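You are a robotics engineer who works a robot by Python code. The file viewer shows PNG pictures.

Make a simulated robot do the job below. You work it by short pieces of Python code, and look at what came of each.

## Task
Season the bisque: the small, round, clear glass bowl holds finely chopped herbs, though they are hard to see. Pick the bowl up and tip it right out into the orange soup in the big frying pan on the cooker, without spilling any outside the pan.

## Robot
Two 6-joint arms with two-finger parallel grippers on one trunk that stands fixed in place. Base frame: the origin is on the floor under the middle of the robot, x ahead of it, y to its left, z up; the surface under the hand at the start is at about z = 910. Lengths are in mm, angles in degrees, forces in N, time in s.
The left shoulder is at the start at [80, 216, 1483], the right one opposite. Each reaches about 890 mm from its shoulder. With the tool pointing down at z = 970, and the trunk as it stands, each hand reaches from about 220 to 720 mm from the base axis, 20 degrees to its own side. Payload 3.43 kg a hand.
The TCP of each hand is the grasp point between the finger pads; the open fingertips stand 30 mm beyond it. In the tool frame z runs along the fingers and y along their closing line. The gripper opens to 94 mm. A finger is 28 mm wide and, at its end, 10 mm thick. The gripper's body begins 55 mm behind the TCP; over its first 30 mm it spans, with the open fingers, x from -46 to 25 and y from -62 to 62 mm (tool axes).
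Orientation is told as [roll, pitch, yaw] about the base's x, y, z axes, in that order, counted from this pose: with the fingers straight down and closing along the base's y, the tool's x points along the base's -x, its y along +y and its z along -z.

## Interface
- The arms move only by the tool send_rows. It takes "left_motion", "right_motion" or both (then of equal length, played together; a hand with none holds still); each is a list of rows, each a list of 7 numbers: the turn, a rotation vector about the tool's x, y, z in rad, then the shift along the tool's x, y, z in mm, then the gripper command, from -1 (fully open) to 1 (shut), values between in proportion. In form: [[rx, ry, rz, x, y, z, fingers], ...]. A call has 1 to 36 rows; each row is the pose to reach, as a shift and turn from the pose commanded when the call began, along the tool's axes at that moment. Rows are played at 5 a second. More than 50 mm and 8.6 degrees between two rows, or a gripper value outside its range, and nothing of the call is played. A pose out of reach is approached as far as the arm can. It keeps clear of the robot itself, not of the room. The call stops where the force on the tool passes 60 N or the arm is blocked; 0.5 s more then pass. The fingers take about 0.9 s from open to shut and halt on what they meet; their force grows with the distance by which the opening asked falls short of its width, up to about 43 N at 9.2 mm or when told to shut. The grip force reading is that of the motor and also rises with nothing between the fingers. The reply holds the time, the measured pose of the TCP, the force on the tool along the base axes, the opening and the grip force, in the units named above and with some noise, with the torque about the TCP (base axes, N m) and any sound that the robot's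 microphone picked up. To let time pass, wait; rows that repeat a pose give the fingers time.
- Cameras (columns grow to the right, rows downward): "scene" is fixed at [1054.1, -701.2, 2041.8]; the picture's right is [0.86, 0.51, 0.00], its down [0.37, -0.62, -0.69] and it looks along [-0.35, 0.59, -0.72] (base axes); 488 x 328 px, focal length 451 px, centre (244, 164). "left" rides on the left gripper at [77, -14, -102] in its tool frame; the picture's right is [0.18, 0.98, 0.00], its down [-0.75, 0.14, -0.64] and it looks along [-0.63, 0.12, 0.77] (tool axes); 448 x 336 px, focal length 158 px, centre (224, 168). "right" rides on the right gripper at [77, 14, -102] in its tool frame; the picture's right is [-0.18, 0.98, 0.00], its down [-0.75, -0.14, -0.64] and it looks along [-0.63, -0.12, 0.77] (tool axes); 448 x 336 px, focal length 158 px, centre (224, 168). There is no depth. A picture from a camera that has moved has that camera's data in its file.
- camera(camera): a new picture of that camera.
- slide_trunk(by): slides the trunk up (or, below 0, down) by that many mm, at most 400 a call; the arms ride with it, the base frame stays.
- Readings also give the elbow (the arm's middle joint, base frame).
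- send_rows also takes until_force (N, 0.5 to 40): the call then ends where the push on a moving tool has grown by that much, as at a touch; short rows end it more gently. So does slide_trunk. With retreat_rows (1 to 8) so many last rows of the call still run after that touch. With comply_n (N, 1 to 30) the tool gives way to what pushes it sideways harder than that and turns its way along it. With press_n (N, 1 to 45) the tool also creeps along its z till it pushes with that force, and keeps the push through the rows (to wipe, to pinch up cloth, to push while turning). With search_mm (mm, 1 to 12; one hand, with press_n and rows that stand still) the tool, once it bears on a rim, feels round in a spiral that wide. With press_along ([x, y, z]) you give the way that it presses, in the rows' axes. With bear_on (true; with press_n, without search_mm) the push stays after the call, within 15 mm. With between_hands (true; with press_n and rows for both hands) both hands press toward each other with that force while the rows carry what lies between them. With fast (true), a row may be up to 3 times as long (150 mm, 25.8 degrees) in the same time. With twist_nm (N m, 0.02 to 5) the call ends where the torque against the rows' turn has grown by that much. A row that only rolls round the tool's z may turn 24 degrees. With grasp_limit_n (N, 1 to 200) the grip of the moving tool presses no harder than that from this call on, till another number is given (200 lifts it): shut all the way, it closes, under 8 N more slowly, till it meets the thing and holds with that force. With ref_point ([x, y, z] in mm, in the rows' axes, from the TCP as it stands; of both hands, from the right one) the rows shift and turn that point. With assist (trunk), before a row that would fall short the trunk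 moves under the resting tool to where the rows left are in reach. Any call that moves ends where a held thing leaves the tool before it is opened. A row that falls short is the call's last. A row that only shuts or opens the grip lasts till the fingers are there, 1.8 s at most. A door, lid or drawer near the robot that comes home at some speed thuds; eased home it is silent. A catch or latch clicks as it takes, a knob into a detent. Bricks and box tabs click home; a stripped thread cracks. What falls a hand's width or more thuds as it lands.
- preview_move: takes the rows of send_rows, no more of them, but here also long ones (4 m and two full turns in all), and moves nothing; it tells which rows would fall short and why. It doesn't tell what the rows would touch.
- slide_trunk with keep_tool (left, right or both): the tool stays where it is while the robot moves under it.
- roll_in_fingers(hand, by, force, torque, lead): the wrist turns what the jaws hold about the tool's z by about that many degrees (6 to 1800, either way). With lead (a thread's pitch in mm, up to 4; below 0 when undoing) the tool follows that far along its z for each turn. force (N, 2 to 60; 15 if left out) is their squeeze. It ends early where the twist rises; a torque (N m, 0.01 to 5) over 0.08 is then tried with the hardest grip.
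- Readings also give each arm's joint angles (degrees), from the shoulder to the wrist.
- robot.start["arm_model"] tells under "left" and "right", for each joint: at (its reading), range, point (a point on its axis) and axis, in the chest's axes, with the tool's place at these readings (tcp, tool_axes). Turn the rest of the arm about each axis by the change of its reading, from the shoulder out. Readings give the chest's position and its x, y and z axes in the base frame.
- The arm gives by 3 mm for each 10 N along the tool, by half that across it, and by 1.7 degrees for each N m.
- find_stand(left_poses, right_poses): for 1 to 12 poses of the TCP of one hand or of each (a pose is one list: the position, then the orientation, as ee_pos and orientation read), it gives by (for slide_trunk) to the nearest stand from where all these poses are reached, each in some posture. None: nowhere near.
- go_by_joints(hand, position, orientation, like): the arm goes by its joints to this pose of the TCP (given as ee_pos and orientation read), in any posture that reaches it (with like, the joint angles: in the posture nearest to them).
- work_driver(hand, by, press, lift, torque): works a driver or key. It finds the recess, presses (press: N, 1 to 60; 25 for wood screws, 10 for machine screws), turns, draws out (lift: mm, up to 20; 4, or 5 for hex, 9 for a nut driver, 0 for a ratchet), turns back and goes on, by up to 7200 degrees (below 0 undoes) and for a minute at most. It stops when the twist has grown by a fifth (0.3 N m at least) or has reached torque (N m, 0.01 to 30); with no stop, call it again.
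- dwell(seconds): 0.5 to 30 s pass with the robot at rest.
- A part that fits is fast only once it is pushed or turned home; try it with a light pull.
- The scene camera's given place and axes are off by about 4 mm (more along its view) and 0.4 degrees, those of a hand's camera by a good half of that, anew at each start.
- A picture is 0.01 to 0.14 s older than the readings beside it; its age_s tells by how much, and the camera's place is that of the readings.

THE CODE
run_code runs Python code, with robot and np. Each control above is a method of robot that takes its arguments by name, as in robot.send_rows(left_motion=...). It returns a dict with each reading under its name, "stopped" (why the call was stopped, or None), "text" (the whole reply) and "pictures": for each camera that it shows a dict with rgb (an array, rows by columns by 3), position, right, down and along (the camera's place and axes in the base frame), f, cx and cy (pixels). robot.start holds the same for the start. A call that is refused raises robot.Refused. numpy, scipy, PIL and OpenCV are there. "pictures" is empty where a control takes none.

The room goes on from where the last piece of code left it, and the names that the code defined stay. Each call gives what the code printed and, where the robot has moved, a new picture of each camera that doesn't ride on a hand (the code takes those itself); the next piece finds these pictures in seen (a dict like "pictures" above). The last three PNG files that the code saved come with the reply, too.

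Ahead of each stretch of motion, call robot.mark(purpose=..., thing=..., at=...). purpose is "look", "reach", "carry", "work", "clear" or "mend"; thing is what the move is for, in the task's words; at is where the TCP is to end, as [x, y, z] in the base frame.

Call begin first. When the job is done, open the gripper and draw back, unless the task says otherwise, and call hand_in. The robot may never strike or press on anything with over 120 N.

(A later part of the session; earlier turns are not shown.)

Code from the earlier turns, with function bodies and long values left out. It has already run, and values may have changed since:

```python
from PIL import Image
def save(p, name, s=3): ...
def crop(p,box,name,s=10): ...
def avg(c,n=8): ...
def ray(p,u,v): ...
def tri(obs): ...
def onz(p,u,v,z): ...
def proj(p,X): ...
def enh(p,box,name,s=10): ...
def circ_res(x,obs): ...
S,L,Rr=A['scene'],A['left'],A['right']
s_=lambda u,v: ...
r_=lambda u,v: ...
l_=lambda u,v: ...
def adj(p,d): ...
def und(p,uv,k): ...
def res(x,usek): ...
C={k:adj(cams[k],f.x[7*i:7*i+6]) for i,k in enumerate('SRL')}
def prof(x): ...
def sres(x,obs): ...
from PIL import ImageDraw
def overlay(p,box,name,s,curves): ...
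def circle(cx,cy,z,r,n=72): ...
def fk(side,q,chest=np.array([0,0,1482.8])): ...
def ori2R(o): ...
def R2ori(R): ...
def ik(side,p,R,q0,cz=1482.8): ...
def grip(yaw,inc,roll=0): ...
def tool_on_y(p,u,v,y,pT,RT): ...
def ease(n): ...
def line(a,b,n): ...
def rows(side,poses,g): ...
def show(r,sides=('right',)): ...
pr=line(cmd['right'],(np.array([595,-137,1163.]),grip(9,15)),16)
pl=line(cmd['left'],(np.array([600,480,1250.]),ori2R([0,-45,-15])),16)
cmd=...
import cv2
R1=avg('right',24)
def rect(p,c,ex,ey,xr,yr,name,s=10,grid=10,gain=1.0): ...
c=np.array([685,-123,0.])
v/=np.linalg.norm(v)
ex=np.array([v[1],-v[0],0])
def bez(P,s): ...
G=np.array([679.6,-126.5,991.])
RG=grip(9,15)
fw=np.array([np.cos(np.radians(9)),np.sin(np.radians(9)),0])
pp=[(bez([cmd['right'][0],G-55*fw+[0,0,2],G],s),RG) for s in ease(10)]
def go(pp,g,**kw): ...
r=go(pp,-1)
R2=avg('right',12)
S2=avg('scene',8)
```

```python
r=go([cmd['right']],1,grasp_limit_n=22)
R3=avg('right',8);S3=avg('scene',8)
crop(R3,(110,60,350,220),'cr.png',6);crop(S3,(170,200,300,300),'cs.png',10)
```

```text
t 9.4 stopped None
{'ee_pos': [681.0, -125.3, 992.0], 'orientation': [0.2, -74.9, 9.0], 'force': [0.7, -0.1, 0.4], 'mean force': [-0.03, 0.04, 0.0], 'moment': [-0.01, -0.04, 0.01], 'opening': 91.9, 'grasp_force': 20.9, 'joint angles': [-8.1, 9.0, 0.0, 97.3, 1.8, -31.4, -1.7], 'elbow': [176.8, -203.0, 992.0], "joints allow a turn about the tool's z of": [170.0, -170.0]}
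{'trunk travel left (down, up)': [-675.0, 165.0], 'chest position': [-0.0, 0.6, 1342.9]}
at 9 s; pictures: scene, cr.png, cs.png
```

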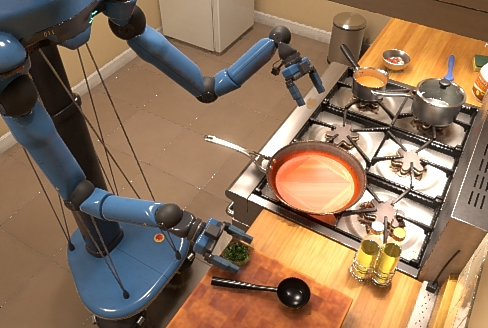

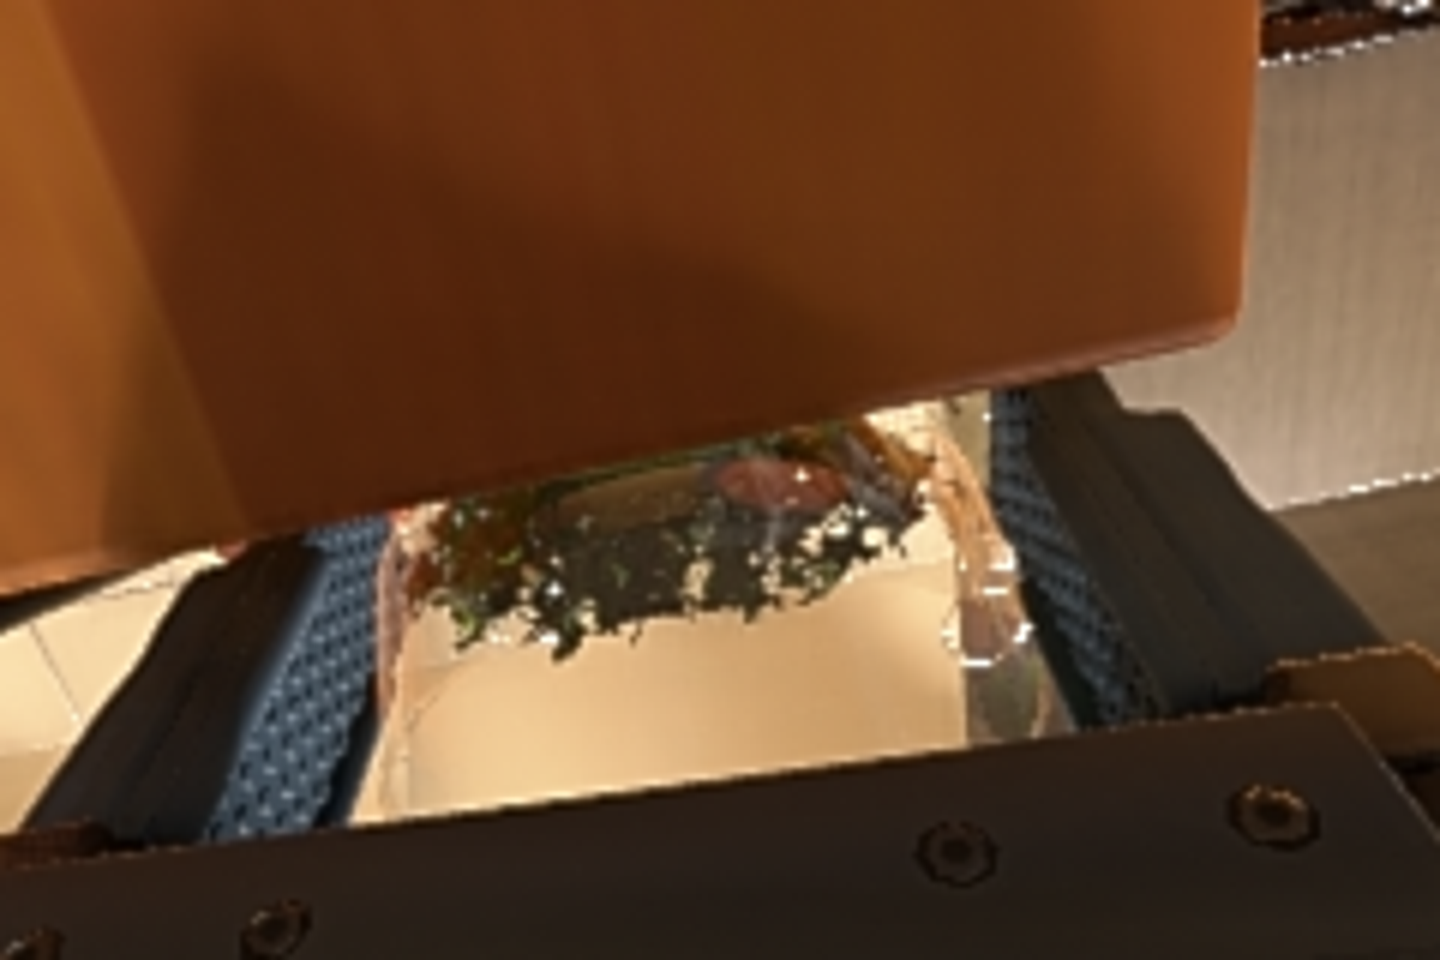

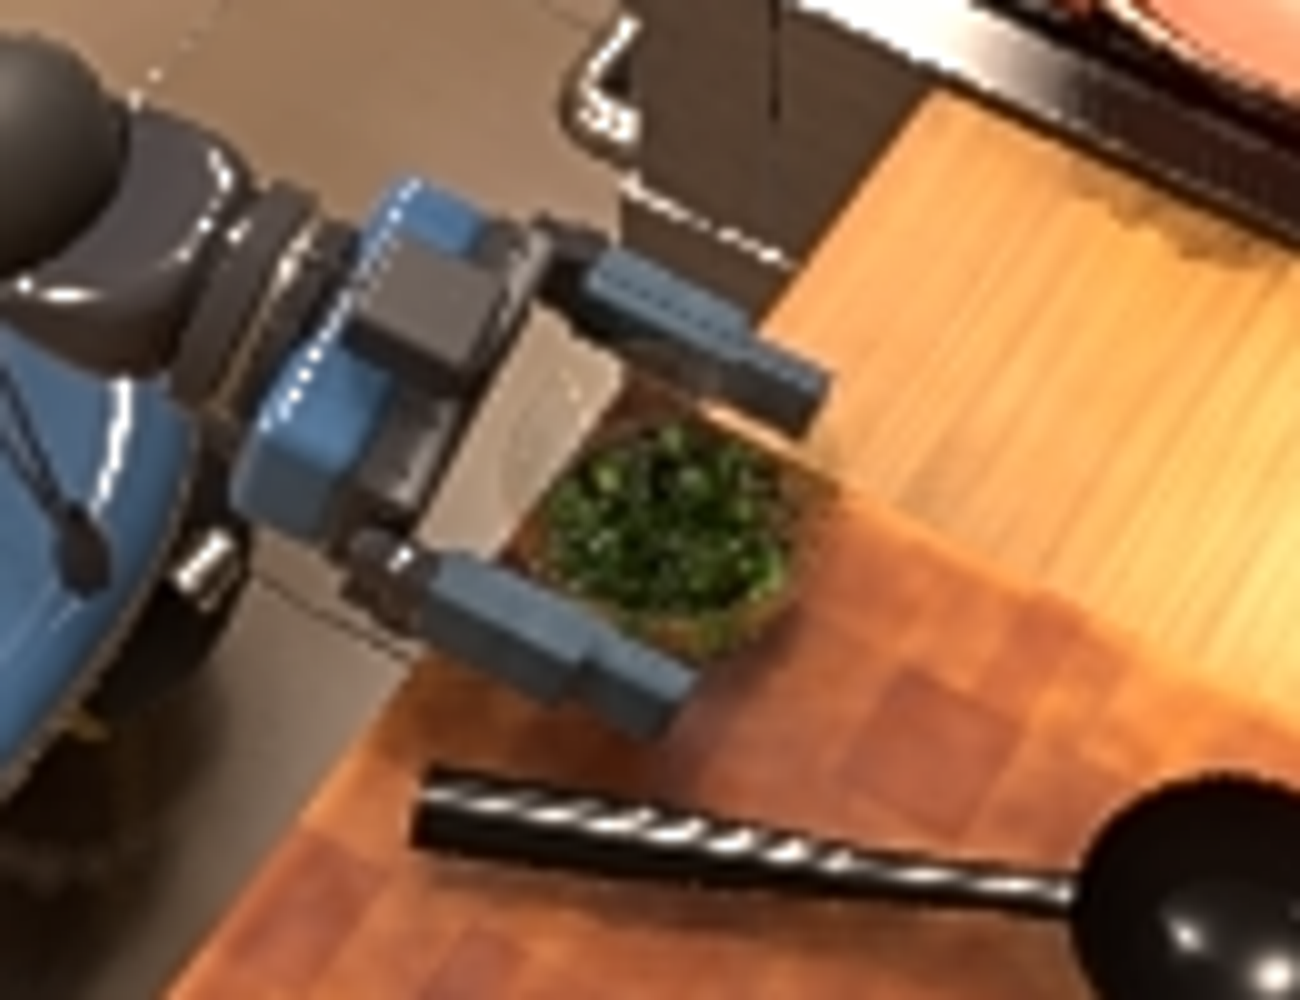

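```python
robot.mark(purpose='carry',thing='small clear glass bowl of herbs',at=(G+[0,0,35]).tolist())
pp=line(cmd['right'],(G+[0,0,35],RG),5)
r=go(pp,1)
R4=avg('right',12);S4=avg('scene',8)
crop(R4,(110,60,350,220),'cr.png',6);crop(S4,(170,200,300,300),'cs.png',10)
c=np.array([685.5,-125.6,0.]);v=c-R4['position'];v[2]=0;v/=np.linalg.norm(v);ex=np.array([v[1],-v[0],0])
rect(R4,c,ex,np.array([0,0,1.]),(-70,70),(980,1070),'cl.png',gain=1.5)
```

```text
t 10.6 stopped None
{'ee_pos': [679.7, -125.7, 1025.3], 'orientation': [0.4, -74.8, 8.6], 'force': [0.5, 0.0, -1.5], 'moment': [-0.05, 0.03, -0.01], 'opening': 91.9, 'grasp_force': 20.8, 'joint angles': [-8.2, 10.2, 0.0, 102.1, 1.4, -37.4, -1.2], 'elbow': [181.1, -202.9, 994.8], "joints allow a turn about the tool's z of": [170.0, -170.0]}
{'trunk travel left (down, up)': [-675.0, 165.0], 'chest position': [0.1, 0.5, 1342.9]}
at 11 s; pictures: scene, cr.png, cs.png, cl.png
```

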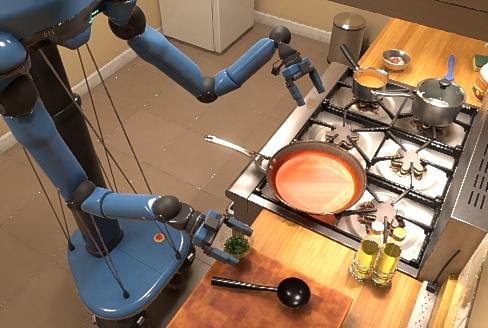

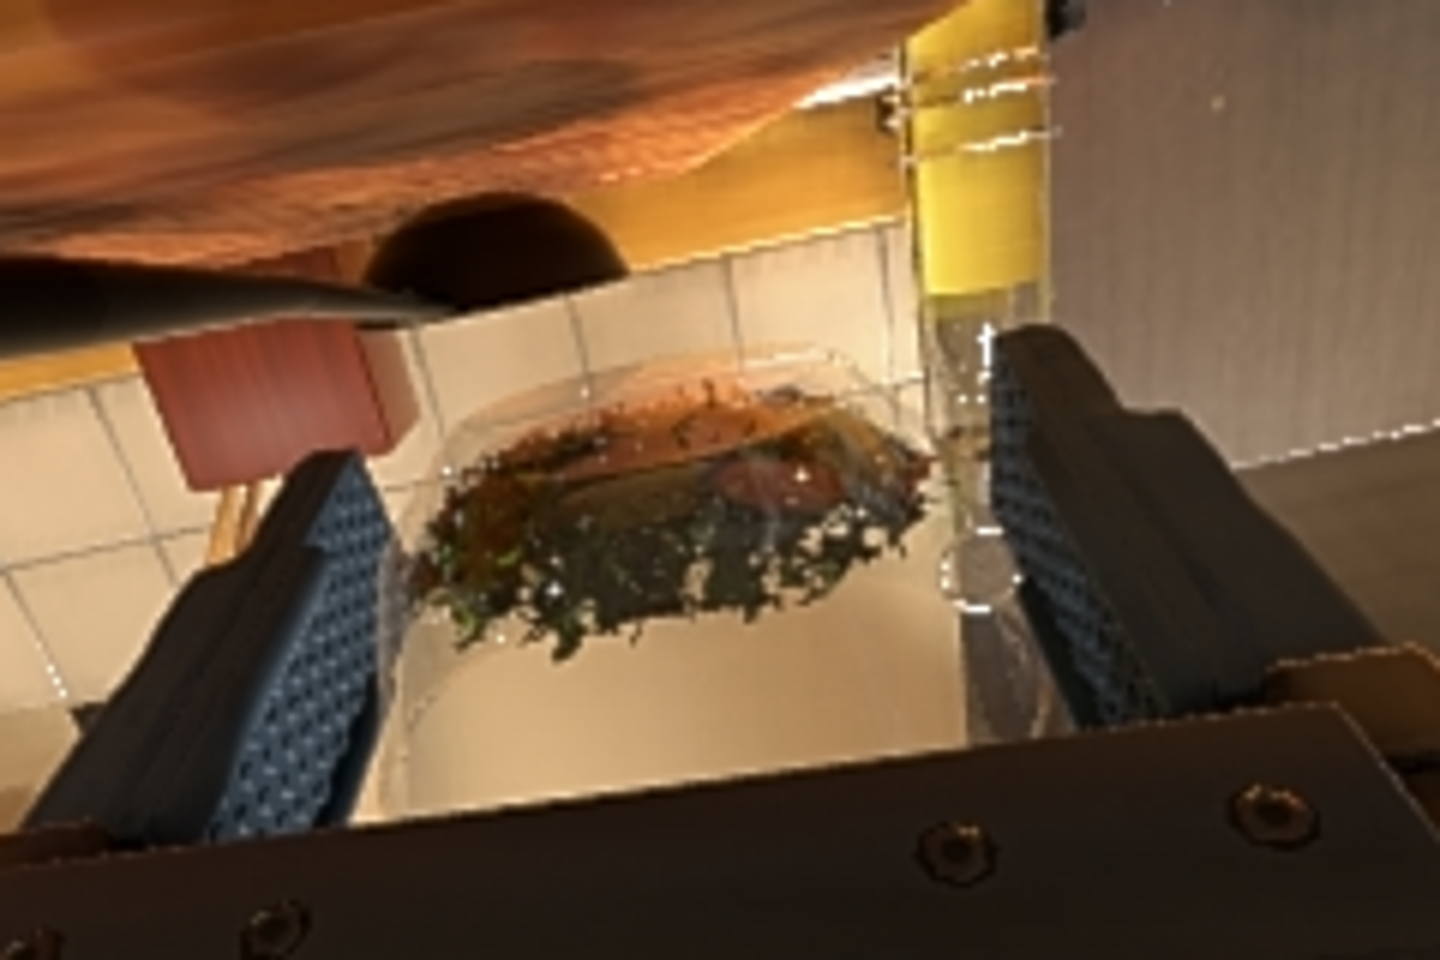

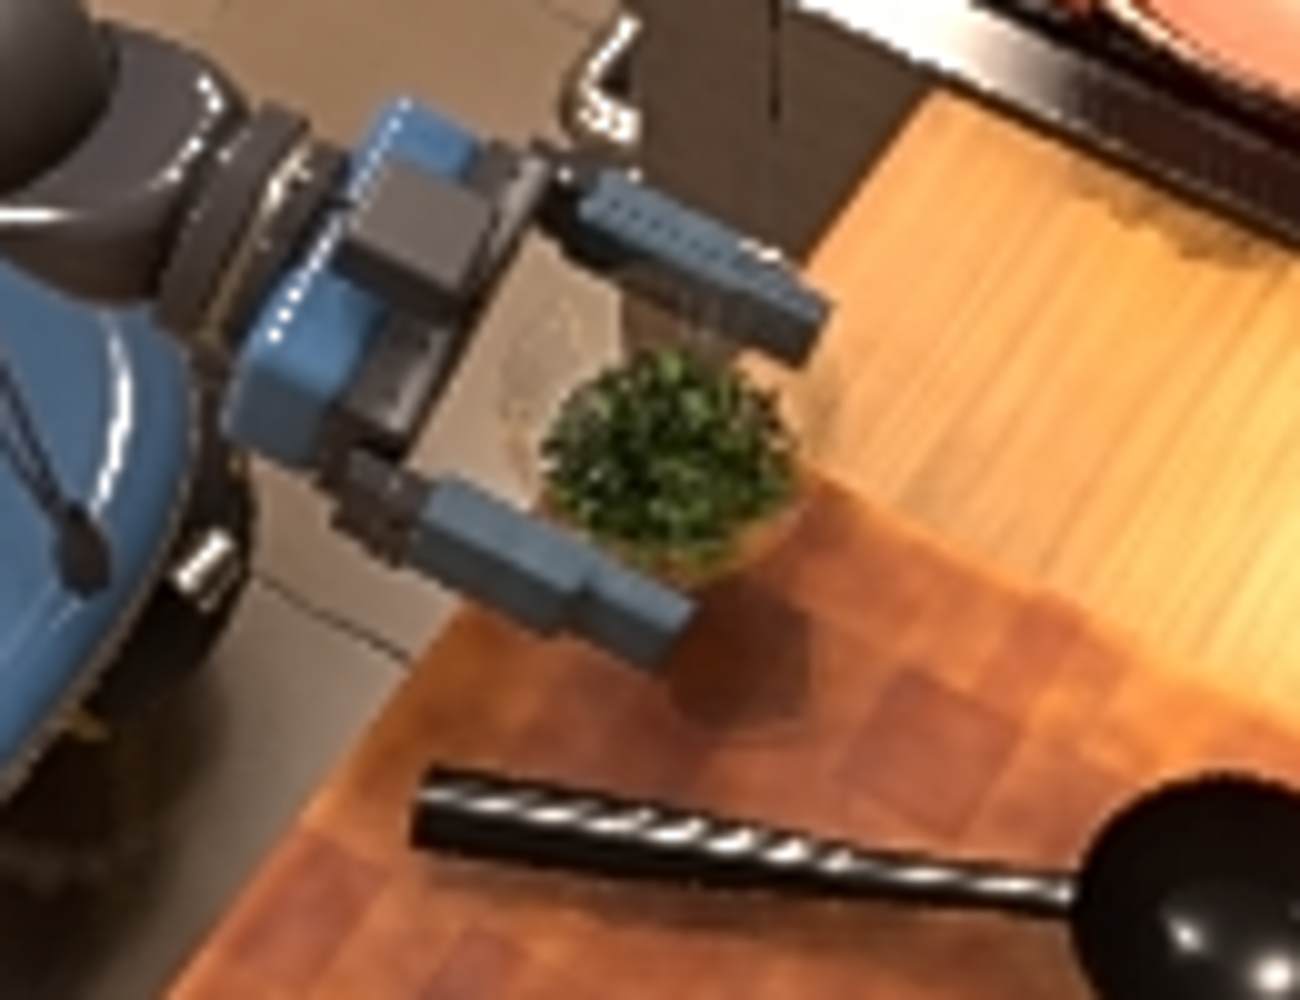

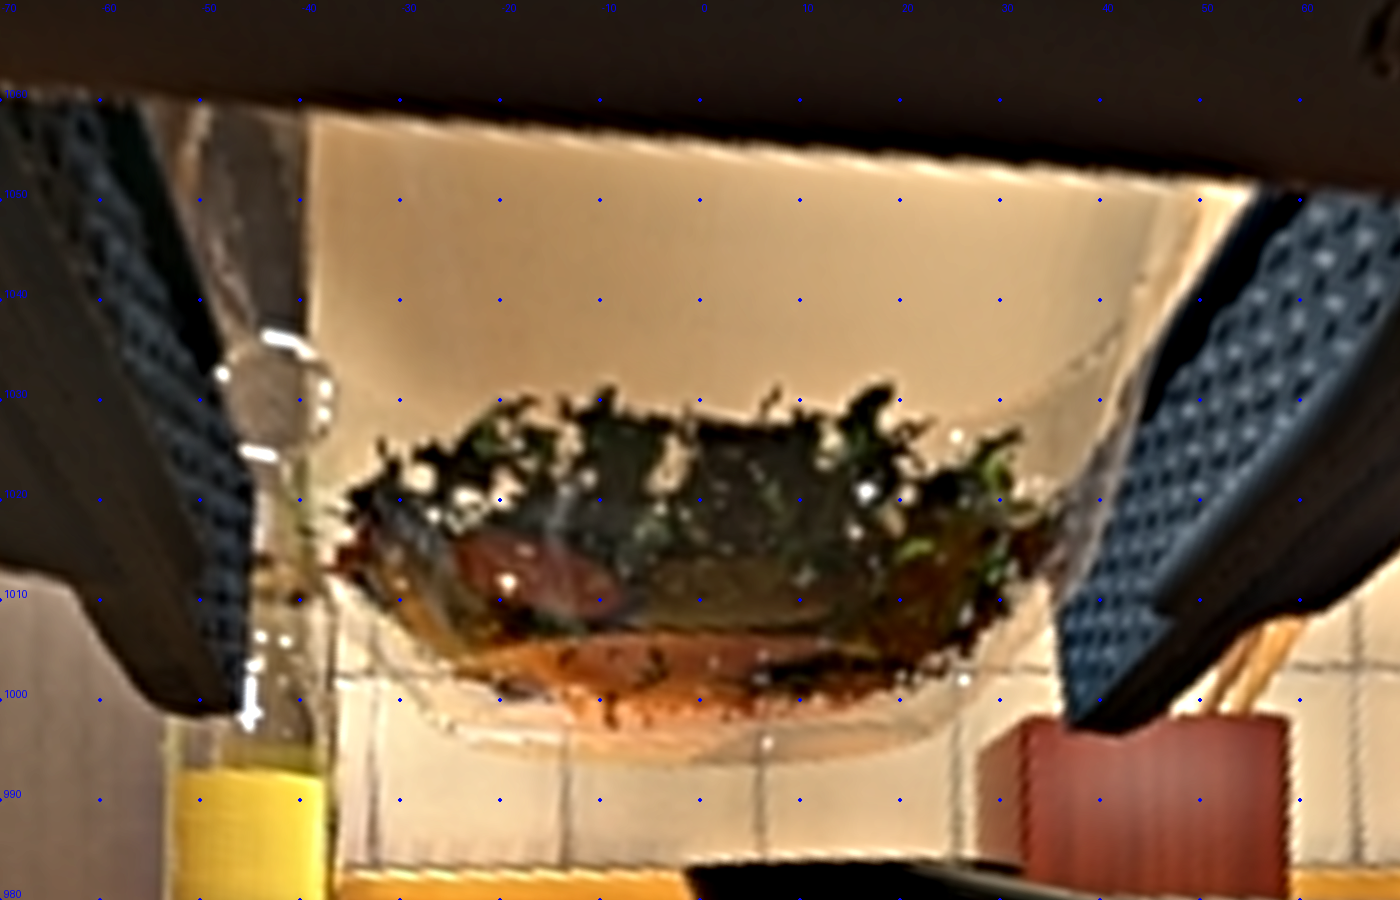

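```python
rimT=(circle(686,-125.6,1010,46.5)-G)@RG
nT=RG.T@np.array([0,0,1.])
PAN=np.array([751,253.]);yaw=31
lf=np.array([-np.sin(np.radians(yaw)),np.cos(np.radians(yaw))])
def pour_pose(phi):
    R=grip(yaw,15,-phi);W=rimT@R.T;n=R@nT;c=W[:-1].mean(0)
    d=np.array([0,0,-1.])+n*n[2];lip=c+46.5*d/np.linalg.norm(d)
    xy=PAN-lf*np.interp(phi,[20,90,150],[22,20,8])-lip[:2]
    z=np.interp(phi,[20,70,150],[1092,1070,1072])
    return np.r_[xy,z],R,lip
body=np.array([[x,y,z] for x in(-46,25) for y in(-68,68) for z in(-55,-110)]+[[x,y,z] for x in(-15,15) for y in(-62,62) for z in(30,-30)])
def clear(p,R):
    W=body@R.T+p;cam=p+R@[82,15,-108]
    return round(W[:,2].min()),round(cam[2]-25),cam[:2].round(),round(np.linalg.norm(cam[:2]-PAN))
q=r['right_joint angles']
P0,_,_=pour_pose(20)
a=cmd['right'][0]
carry=[]
for s in ease(15):
    carry.append((bez([a,a+[10,40,75],P0+[-25,-130,12],P0],s),grip(9+(yaw-9)*s,15,-20*np.clip((s-.7)/.3,0,1)**2)))
for p,R in carry:
    q,e=ik('right',p,R,q,1343);print(p.round(),q.round(),round(e,1),clear(p,R))
for phi in range(20,151,15):
    p,R,lip=pour_pose(phi);q,e=ik('right',p,R,q,1343)
    print(phi,p.round(),'lip',(p+lip).round(),'tilt',round(np.degrees(np.arccos((R@nT)[2]))),q.round(),round(e,1),clear(p,R))
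print(robot.preview_move(right_motion=rows('right',carry+[pour_pose(ph)[:2] for ph in range(28,151,8)],1))['text'])
```

```text
[ 680. -125. 1028.] [ -8.  10.   0. 102.   2. -38.  -2.] 0.0 (1006, 952, array([ 554., -131.]), 431)
[ 681. -121. 1035.] [ -8.  11.   0. 103.   2. -39.  -2.] 0.0 (1013, 959, array([ 555., -128.]), 428)
[ 684. -112. 1046.] [ -9.  12.   0. 103.   3. -40.  -3.] 0.0 (1023, 969, array([ 558., -122.]), 422)
[ 689.  -99. 1058.] [-10.  14.   0. 103.   4. -42.  -3.] 0.0 (1035, 981, array([ 563., -111.]), 410)
[ 697.  -79. 1070.] [-12.  16.   0. 102.   4. -43.  -4.] 0.0 (1047, 993, array([571., -96.]), 392)
[ 707.  -52. 1080.] [-14.  19.   0.  99.   4. -44.  -4.] 0.0 (1058, 1004, array([583., -74.]), 368)
[ 720.  -20. 1089.] [-16.  23.   0.  96.   4. -43.  -3.] 0.0 (1066, 1012, array([596., -47.]), 337)
[ 734.   16. 1094.] [-19.  27.   0.  90.   3. -42.  -3.] 0.0 (1072, 1018, array([611., -16.]), 303)
[ 747.   53. 1097.] [-21.  31.   0.  84.   3. -40.  -3.] 0.0 (1074, 1020, array([626.,  17.]), 267)
[ 759.   90. 1097.] [-24.  35.   0.  77.   3. -37.  -3.] 0.0 (1074, 1021, array([640.,  49.]), 232)
[ 769.  123. 1096.] [-26.  39.   0.  69.   3. -33.  -7.] 0.0 (1070, 1019, array([653.,  74.]), 204)
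[ 777.  151. 1095.] [-27.  43.   0.  62.   3. -30. -12.] 0.0 (1063, 1017, array([666.,  92.]), 183)
[ 781.  172. 1093.] [-29.  46.   0.  56.   3. -27. -18.] 0.0 (1057, 1016, array([676., 103.]), 168)
[ 784.  184. 1092.] [-29.  48.   0.  52.   4. -25. -22.] 0.0 (1052, 1016, array([682., 110.]), 159)
[ 785.  189. 1092.] [-29.  48.   0.  51.   4. -24. -24.] 0.0 (1050, 1016, array([684., 112.]), 156)
20 [ 785.  189. 1092.] lip [ 762.  234. 1094.] tilt 19 [-29.  48.   0.  51.   4. -24. -24.] 0.0 (1050, 1016, array([684., 112.]), 156)
35 [ 786.  190. 1085.] lip [ 762.  235. 1075.] tilt 34 [-30.  49.   0.  49.   4. -23. -39.] 0.0 (1031, 1015, array([697.,  97.]), 165)
50 [ 785.  195. 1079.] lip [ 762.  235. 1056.] tilt 48 [-30.  49.   0.  47.   3. -21. -53.] 0.0 (1016, 1020, array([709.,  87.]), 171)
65 [ 782.  202. 1072.] lip [ 762.  235. 1039.] tilt 63 [-31.  49.   0.  45.   1. -20. -66.] 0.0 (1004, 1029, array([717.,  83.]), 173)
80 [ 777.  210. 1070.] lip [ 761.  236. 1028.] tilt 77 [-32.  49.   0.  45.  -1. -19. -78.] 0.0 (1001, 1045, array([721.,  85.]), 170)
95 [ 770.  220. 1071.] lip [ 761.  237. 1022.] tilt 91 [-33.  49.   0.  45.  -5. -20. -90.] 0.0 (1002, 1066, array([721.,  94.]), 162)
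110 [ 760.  231. 1071.] lip [ 759.  239. 1019.] tilt 105 [ -34.   49.    0.   47.   -8.  -20. -101.] 0.0 (1002, 1087, array([716., 108.]), 149)
125 [ 749.  240. 1071.] lip [ 758.  242. 1019.] tilt 118 [ -35.   48.    0.   49.  -11.  -22. -113.] 0.0 (1006, 1108, array([707., 126.]), 134)
140 [ 738.  247. 1072.] lip [ 756.  244. 1021.] tilt 130 [ -36.   46.    0.   51.  -13.  -23. -126.] 0.0 (1010, 1126, array([693., 145.]), 123)
every row is in reach
at 11 s; pictures: scene
```

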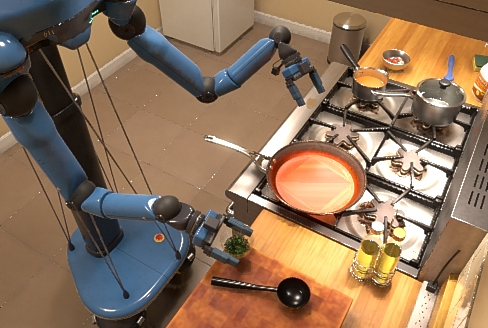

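```python
robot.mark(purpose='carry',thing='small clear glass bowl of herbs',at=P0.round(1).tolist())
r=go(carry,1)
R5=avg('right',8);S5=avg('scene',8);L5=avg('left',8)
save(R5,'cr.png');crop(S5,(220,90,400,250),'cs.png',7)
overlay(L5,(0,0,240,200),'cl.png',5,[(circle(751,253,990,160),'cyan'),(rimT@cmd['right'][1].T+cmd['right'][0],'yellow')])
```

```text
t 14.2 stopped None
{'ee_pos': [785.1, 190.2, 1091.3], 'orientation': [-51.7, -65.3, 85.5], 'force': [0.5, -0.1, -0.7], 'moment': [0.01, 0.0, -0.02], 'opening': 91.9, 'grasp_force': 20.7, 'joint angles': [-29.5, 48.3, 0.0, 51.0, 4.1, -24.4, -24.1], 'elbow': [336.0, -69.0, 1131.2], "joints allow a turn about the tool's z of": [190.0, -150.0]}
{'trunk travel left (down, up)': [-675.0, 165.0], 'chest position': [0.3, 0.6, 1342.7]}
at 14 s; pictures: scene, cr.png, cs.png, cl.png
```

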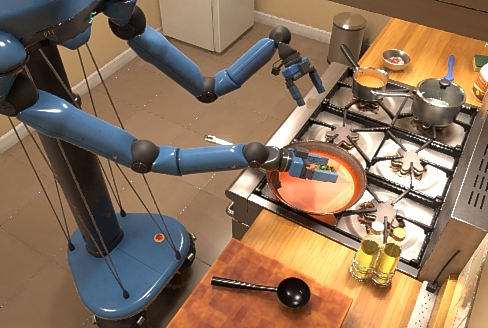

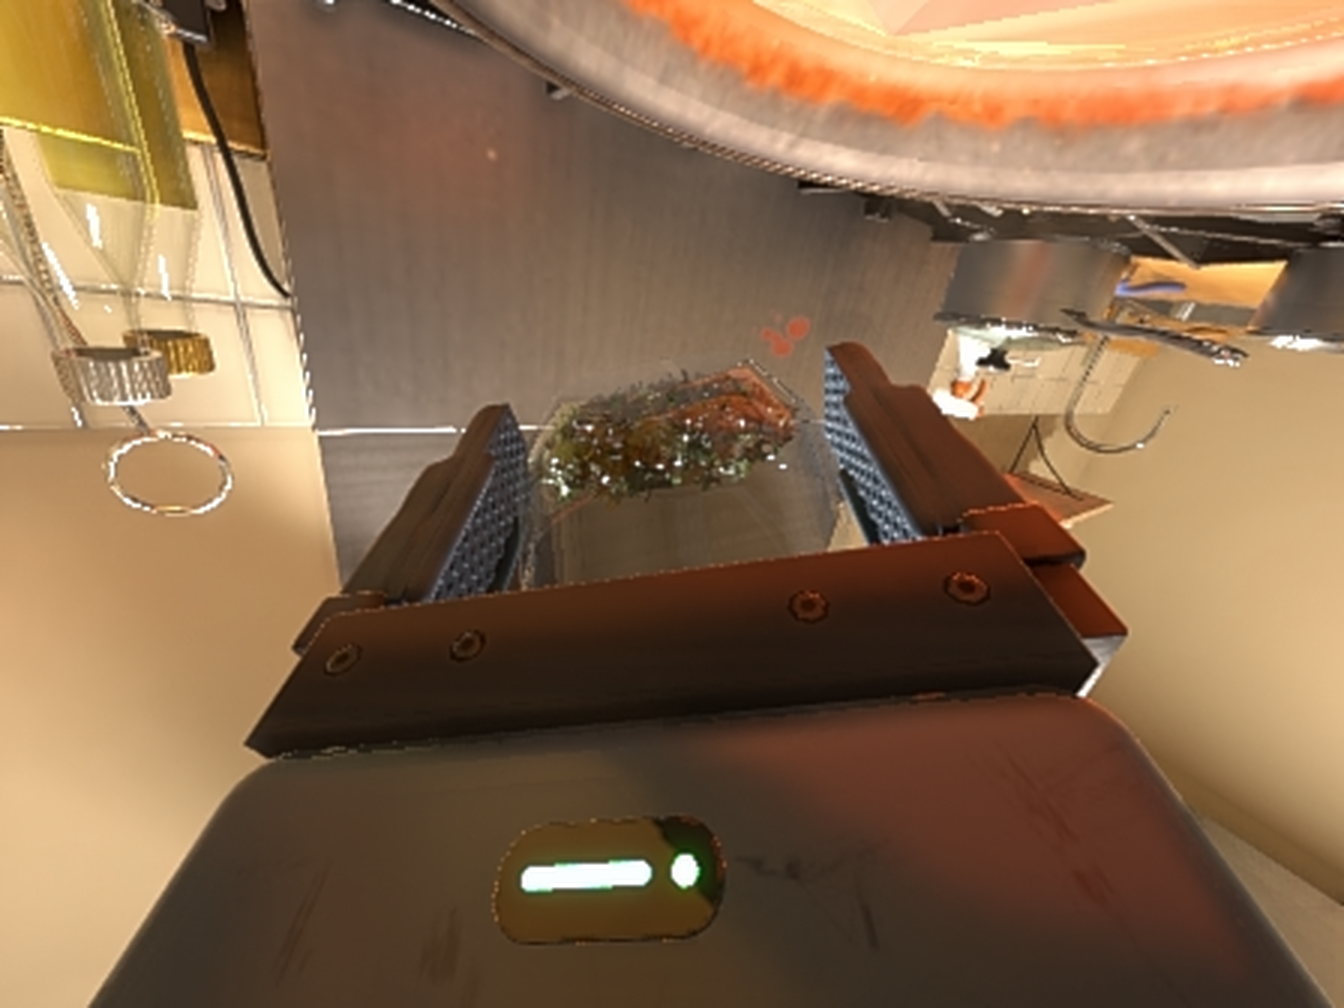

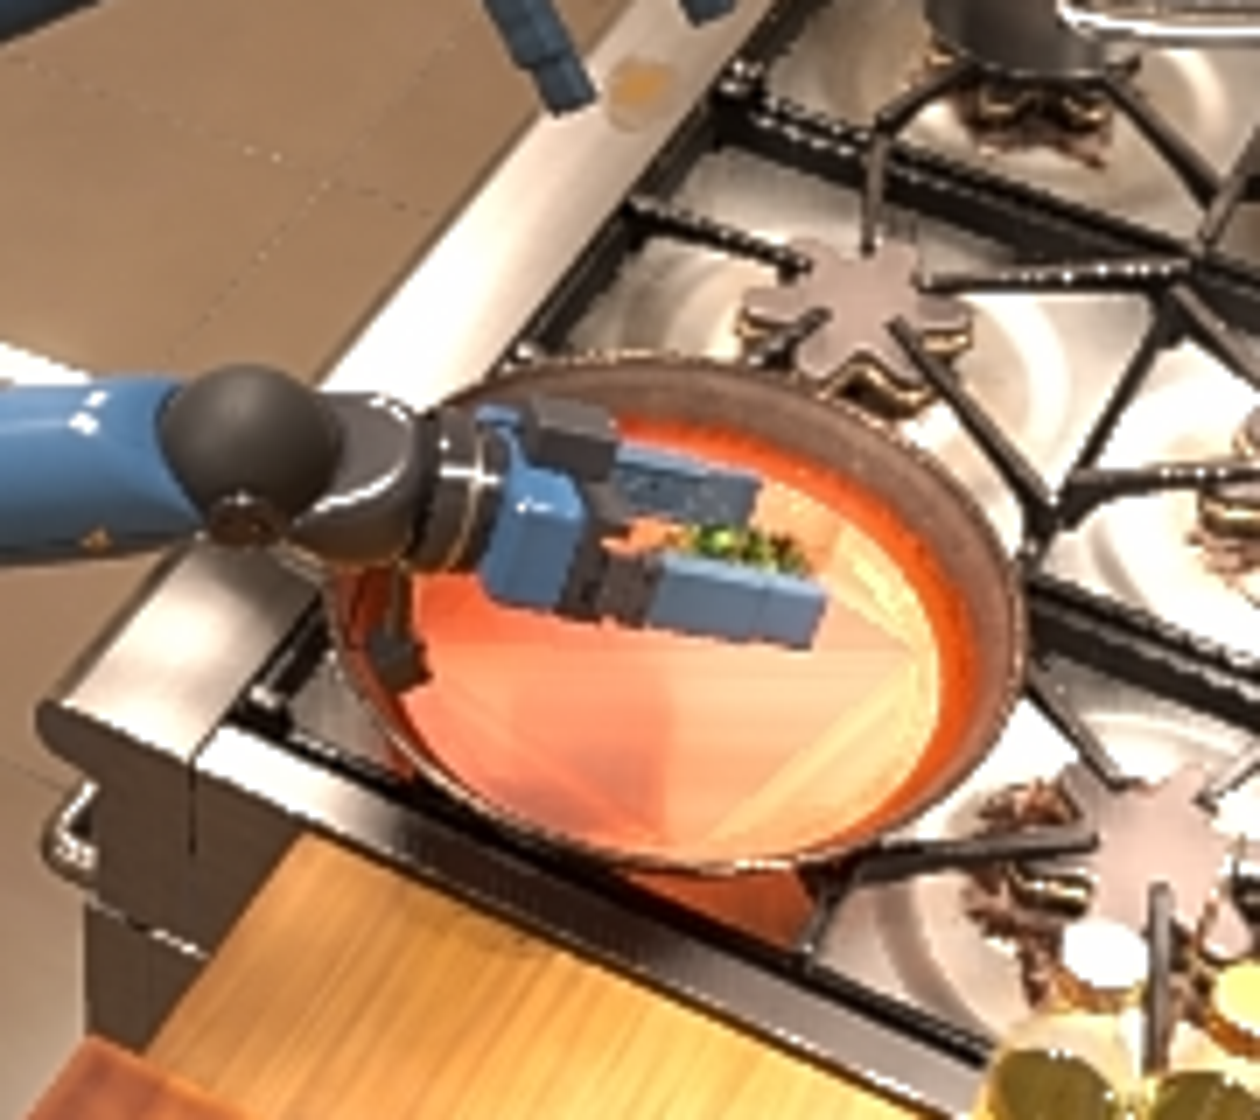

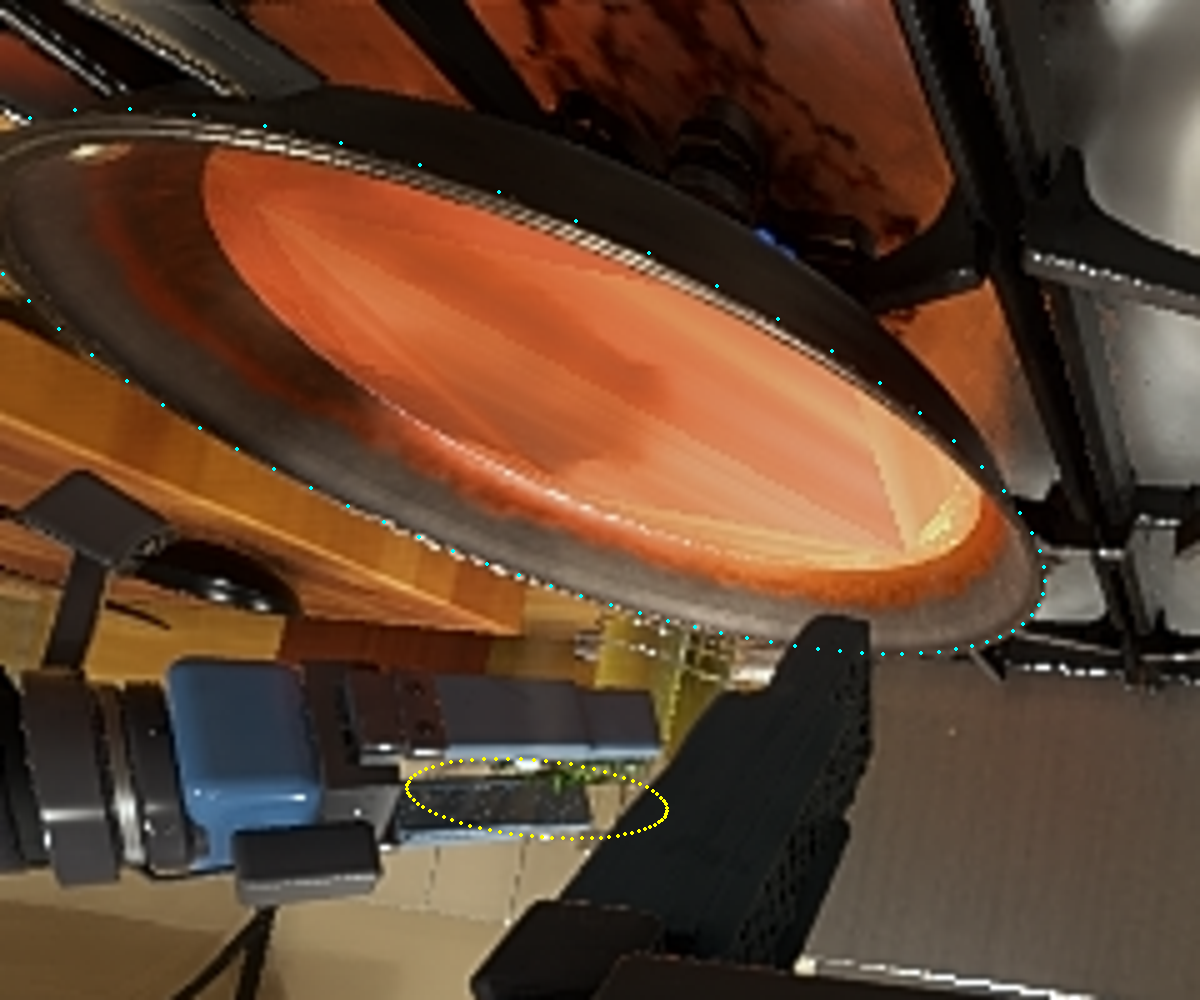

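```python
def trap(n,k=3):
    v=np.minimum(1,np.minimum(np.arange(1,n+1),np.arange(n,0,-1))/(k+1));return np.cumsum(v)/v.sum()
pp=[pour_pose(20+130*s)[:2] for s in trap(28)]
pp+=[pp[-1]]*4
robot.mark(purpose='work',thing='tip the herbs from the glass bowl into the soup in the frying pan',at=pp[-1][0].round(1).tolist())
r=go(pp,1);print(r['text'][-300:])
R6=avg('right',8);S6=avg('scene',8);L6=avg('left',8)
save(R6,'cr.png');crop(S6,(220,90,400,250),'cs.png',7);crop(L6,(0,0,240,200),'cl.png',5)
```

```text
t 20.8 stopped None
{'ee_pos': [730.3, 248.2, 1071.2], 'orientation': [-62.3, 56.7, 144.9], 'force': [0.1, 0.1, -1.2], 'mean force': [0.0, 0.01, -0.85], 'moment': [-0.03, -0.01, 0.01], 'opening': 92.0, 'grasp_force': 20.4, 'joint angles': [-36.9, 44.7, 0.0, 54.1, -13.4, -24.2, -136.1], 'elbow': [302.5, -46.4, 1112.4], "joints allow a turn about the tool's z of": [310.0, -30.0]}
{'trunk travel left (down, up)': [-675.0, 165.0], 'chest position': [0.2, 0.6, 1342.7]}
9, 44.7, 0.0, 54.1, -13.4, -24.2, -136.1]
right_elbow: [302.5, -46.4, 1112.4]
right joints allow a turn about the tool's z of: [310.0, -30.0]
trunk travel left (down, up): [-675.0, 165.0]
chest position: [0.2, 0.6, 1342.7]
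chest axes: [[1.0, 0.0, -0.0004], [0.0, 1.0, -0.0002], [0.0004, 0.0002, 1.0]]
at 21 s; pictures: scene, cr.png, cs.png, cl.png
```

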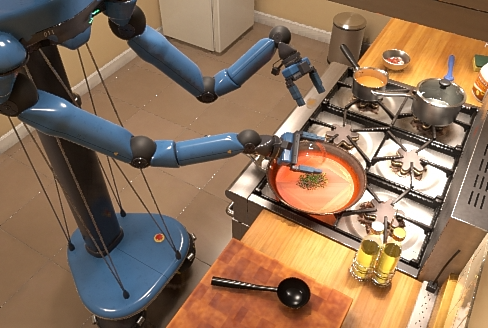

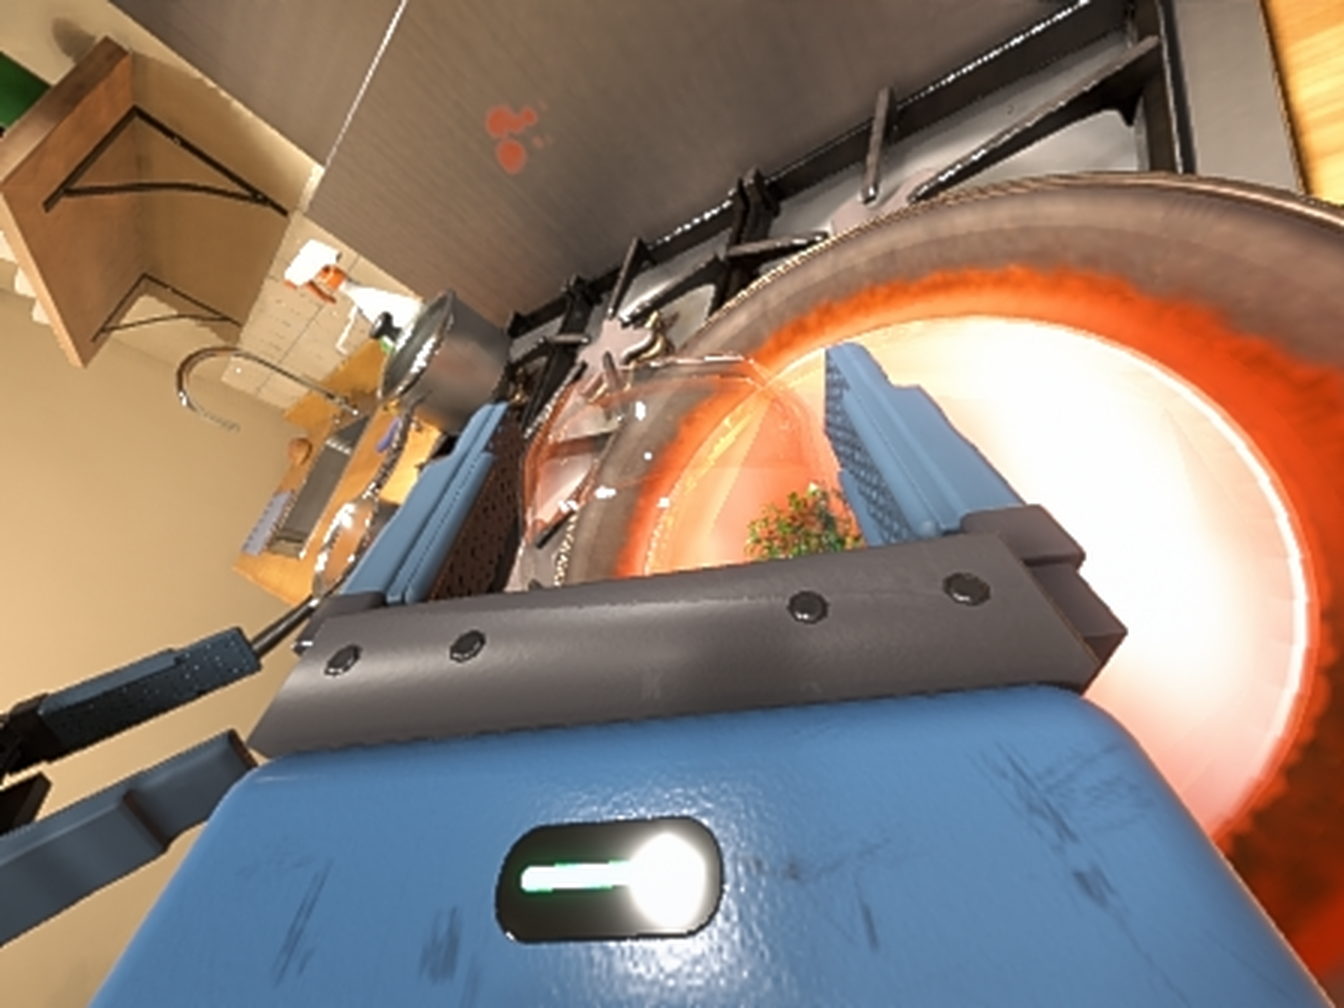

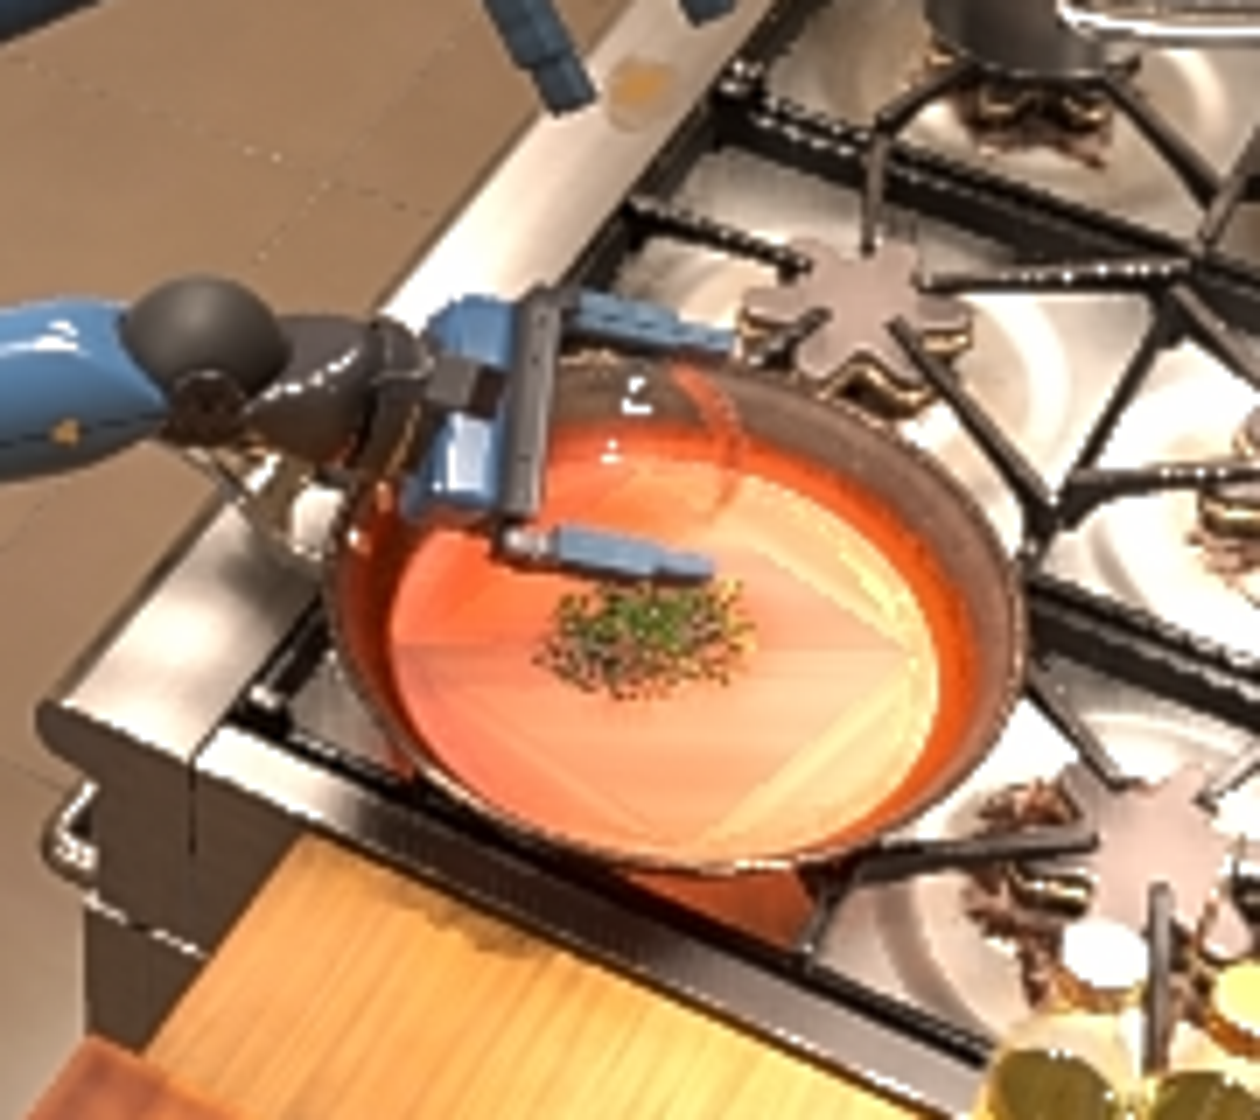

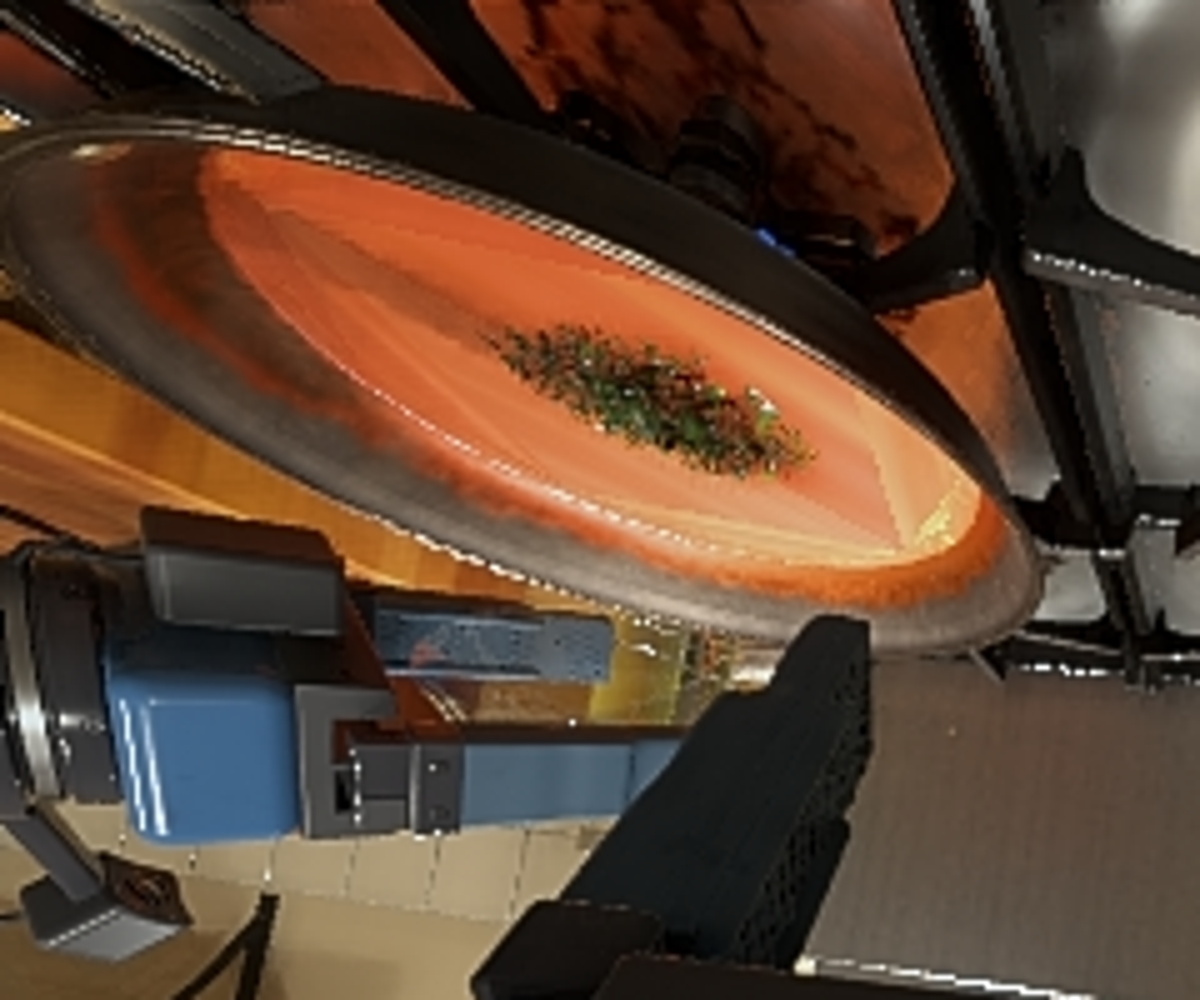

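```python
a=cmd['right'][0];n=28
ph=np.r_[150*(1-trap(21,2)),np.zeros(n-21)]
E=G+[0,0,8]
back=[]
for s,f_ in zip(ease(n),ph):
    back.append((bez([a,a+[0,-110,55],E+[5,10,150],E],s),grip(yaw+(9-yaw)*s,15,-f_)))
q=r['right_joint angles'];ok=True
for p,R in back:
    q,e=ik('right',p,R,q,1343);c=clear(p,R);print(p.round(),q.round(),round(e,1),c)
    if c[3]<200 and c[1]<1010: ok=False
print(ok,robot.preview_move(right_motion=rows('right',back,1))['text'])
if ok:
    robot.mark(purpose='carry',thing='empty glass bowl',at=G.tolist())
    r=go(back,1)
    R7=avg('right',8);S7=avg('scene',8)
    crop(R7,(110,60,350,220),'cr.png',6);crop(S7,(170,200,300,300),'cs.png',10)
```

```text
[ 730.  247. 1073.] [ -37.   45.    0.   54.  -14.  -25. -133.] 0.0 (1014, 1134, array([683., 153.]), 121)
[ 730.  244. 1074.] [ -37.   44.    0.   55.  -14.  -25. -128.] 0.0 (1013, 1131, array([684., 144.]), 127)
[ 730.  238. 1077.] [ -36.   44.    0.   57.  -13.  -26. -121.] 0.0 (1013, 1124, array([685., 132.]), 138)
[ 729.  231. 1080.] [ -36.   43.    0.   59.  -13.  -28. -113.] 0.0 (1015, 1118, array([685., 118.]), 150)
[ 729.  220. 1084.] [ -35.   42.    0.   62.  -12.  -30. -106.] 0.0 (1017, 1112, array([683., 103.]), 164)
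[ 728.  207. 1089.] [-35.  40.   0.  66. -11. -32. -99.] 0.0 (1020, 1106, array([679.,  87.]), 181)
[ 727.  192. 1094.] [-34.  38.   0.  70. -10. -34. -92.] 0.0 (1024, 1100, array([674.,  70.]), 199)
[ 726.  173. 1099.] [-33.  37.   0.  74.  -9. -36. -86.] 0.0 (1030, 1094, array([668.,  51.]), 218)
[ 723.  152. 1103.] [-31.  35.   0.  78.  -8. -38. -79.] 0.0 (1035, 1088, array([660.,  31.]), 239)
[ 721.  129. 1108.] [-30.  33.   0.  82.  -7. -41. -72.] 0.0 (1038, 1081, array([652.,  11.]), 261)
[ 718.  104. 1111.] [-28.  31.   0.  87.  -6. -43. -66.] 0.0 (1042, 1074, array([642.,  -9.]), 284)
[ 714.   77. 1113.] [-26.  29.   0.  91.  -4. -44. -59.] 0.0 (1045, 1067, array([631., -29.]), 306)
[ 711.   50. 1114.] [-23.  27.   0.  94.  -3. -46. -53.] 0.0 (1048, 1059, array([620., -48.]), 328)
[ 707.   23. 1112.] [-21.  24.   0.  97.  -2. -47. -46.] 0.0 (1051, 1051, array([610., -65.]), 348)
[ 703.   -3. 1109.] [-19.  22.   0. 100.  -0. -48. -39.] 0.0 (1052, 1042, array([599., -81.]), 367)
[ 699.  -27. 1104.] [-17.  21.   0. 102.   1. -48. -33.] 0.0 (1053, 1032, array([589., -93.]), 382)
[ 695.  -49. 1097.] [-15.  19.   0. 104.   2. -47. -26.] 0.0 (1052, 1022, array([ 580., -103.]), 394)
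[ 692.  -68. 1088.] [-13.  17.   0. 104.   3. -46. -19.] 0.0 (1050, 1011, array([ 572., -109.]), 403)
[ 689.  -84. 1078.] [-11.  15.   0. 105.   4. -45. -11.] 0.0 (1047, 1000, array([ 566., -112.]), 409)
[ 686.  -97. 1066.] [-10.  14.   0. 105.   4. -44.  -7.] 0.0 (1041, 990, array([ 561., -115.]), 414)
[ 684. -108. 1054.] [ -9.  13.   0. 104.   4. -42.  -4.] 0.0 (1032, 978, array([ 558., -120.]), 419)
[ 683. -115. 1042.] [ -9.  12.   0. 103.   4. -40.  -4.] 0.0 (1020, 966, array([ 557., -125.]), 425)
[ 681. -120. 1031.] [ -8.  11.   0. 102.   4. -38.  -4.] 0.0 (1008, 954, array([ 555., -129.]), 429)
[ 681. -123. 1020.] [ -8.  10.   0. 101.   3. -36.  -3.] 0.0 (998, 944, array([ 554., -130.]), 431)
[ 680. -125. 1011.] [ -8.  10.   0. 100.   3. -35.  -3.] 0.0 (989, 935, array([ 554., -131.]), 432)
[ 680. -126. 1005.] [ -8.   9.   0.  99.   2. -34.  -2.] 0.0 (982, 928, array([ 553., -131.]), 432)
[ 680. -126. 1000.] [ -8.   9.   0.  99.   2. -33.  -2.] 0.0 (978, 924, array([ 553., -131.]), 432)
[ 680. -126.  999.] [ -8.   9.   0.  98.   1. -33.  -1.] 0.0 (977, 923, array([ 553., -131.]), 432)
True every row is in reach
t 26.7 stopped None
{'ee_pos': [680.4, -128.1, 997.7], 'orientation': [0.3, -74.8, 9.0], 'force': [0.0, -0.1, -1.2], 'moment': [0.03, -0.02, 0.0], 'opening': 92.0, 'grasp_force': 20.4, 'joint angles': [-8.0, 9.2, 0.0, 98.4, 2.1, -32.8, -2.0], 'elbow': [174.5, -202.4, 989.6], "joints allow a turn about the tool's z of": [170.0, -170.0]}
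{'trunk travel left (down, up)': [-675.0, 165.0], 'chest position': [0.1, 0.4, 1342.7]}
at 27 s; pictures: scene, cr.png, cs.png
```

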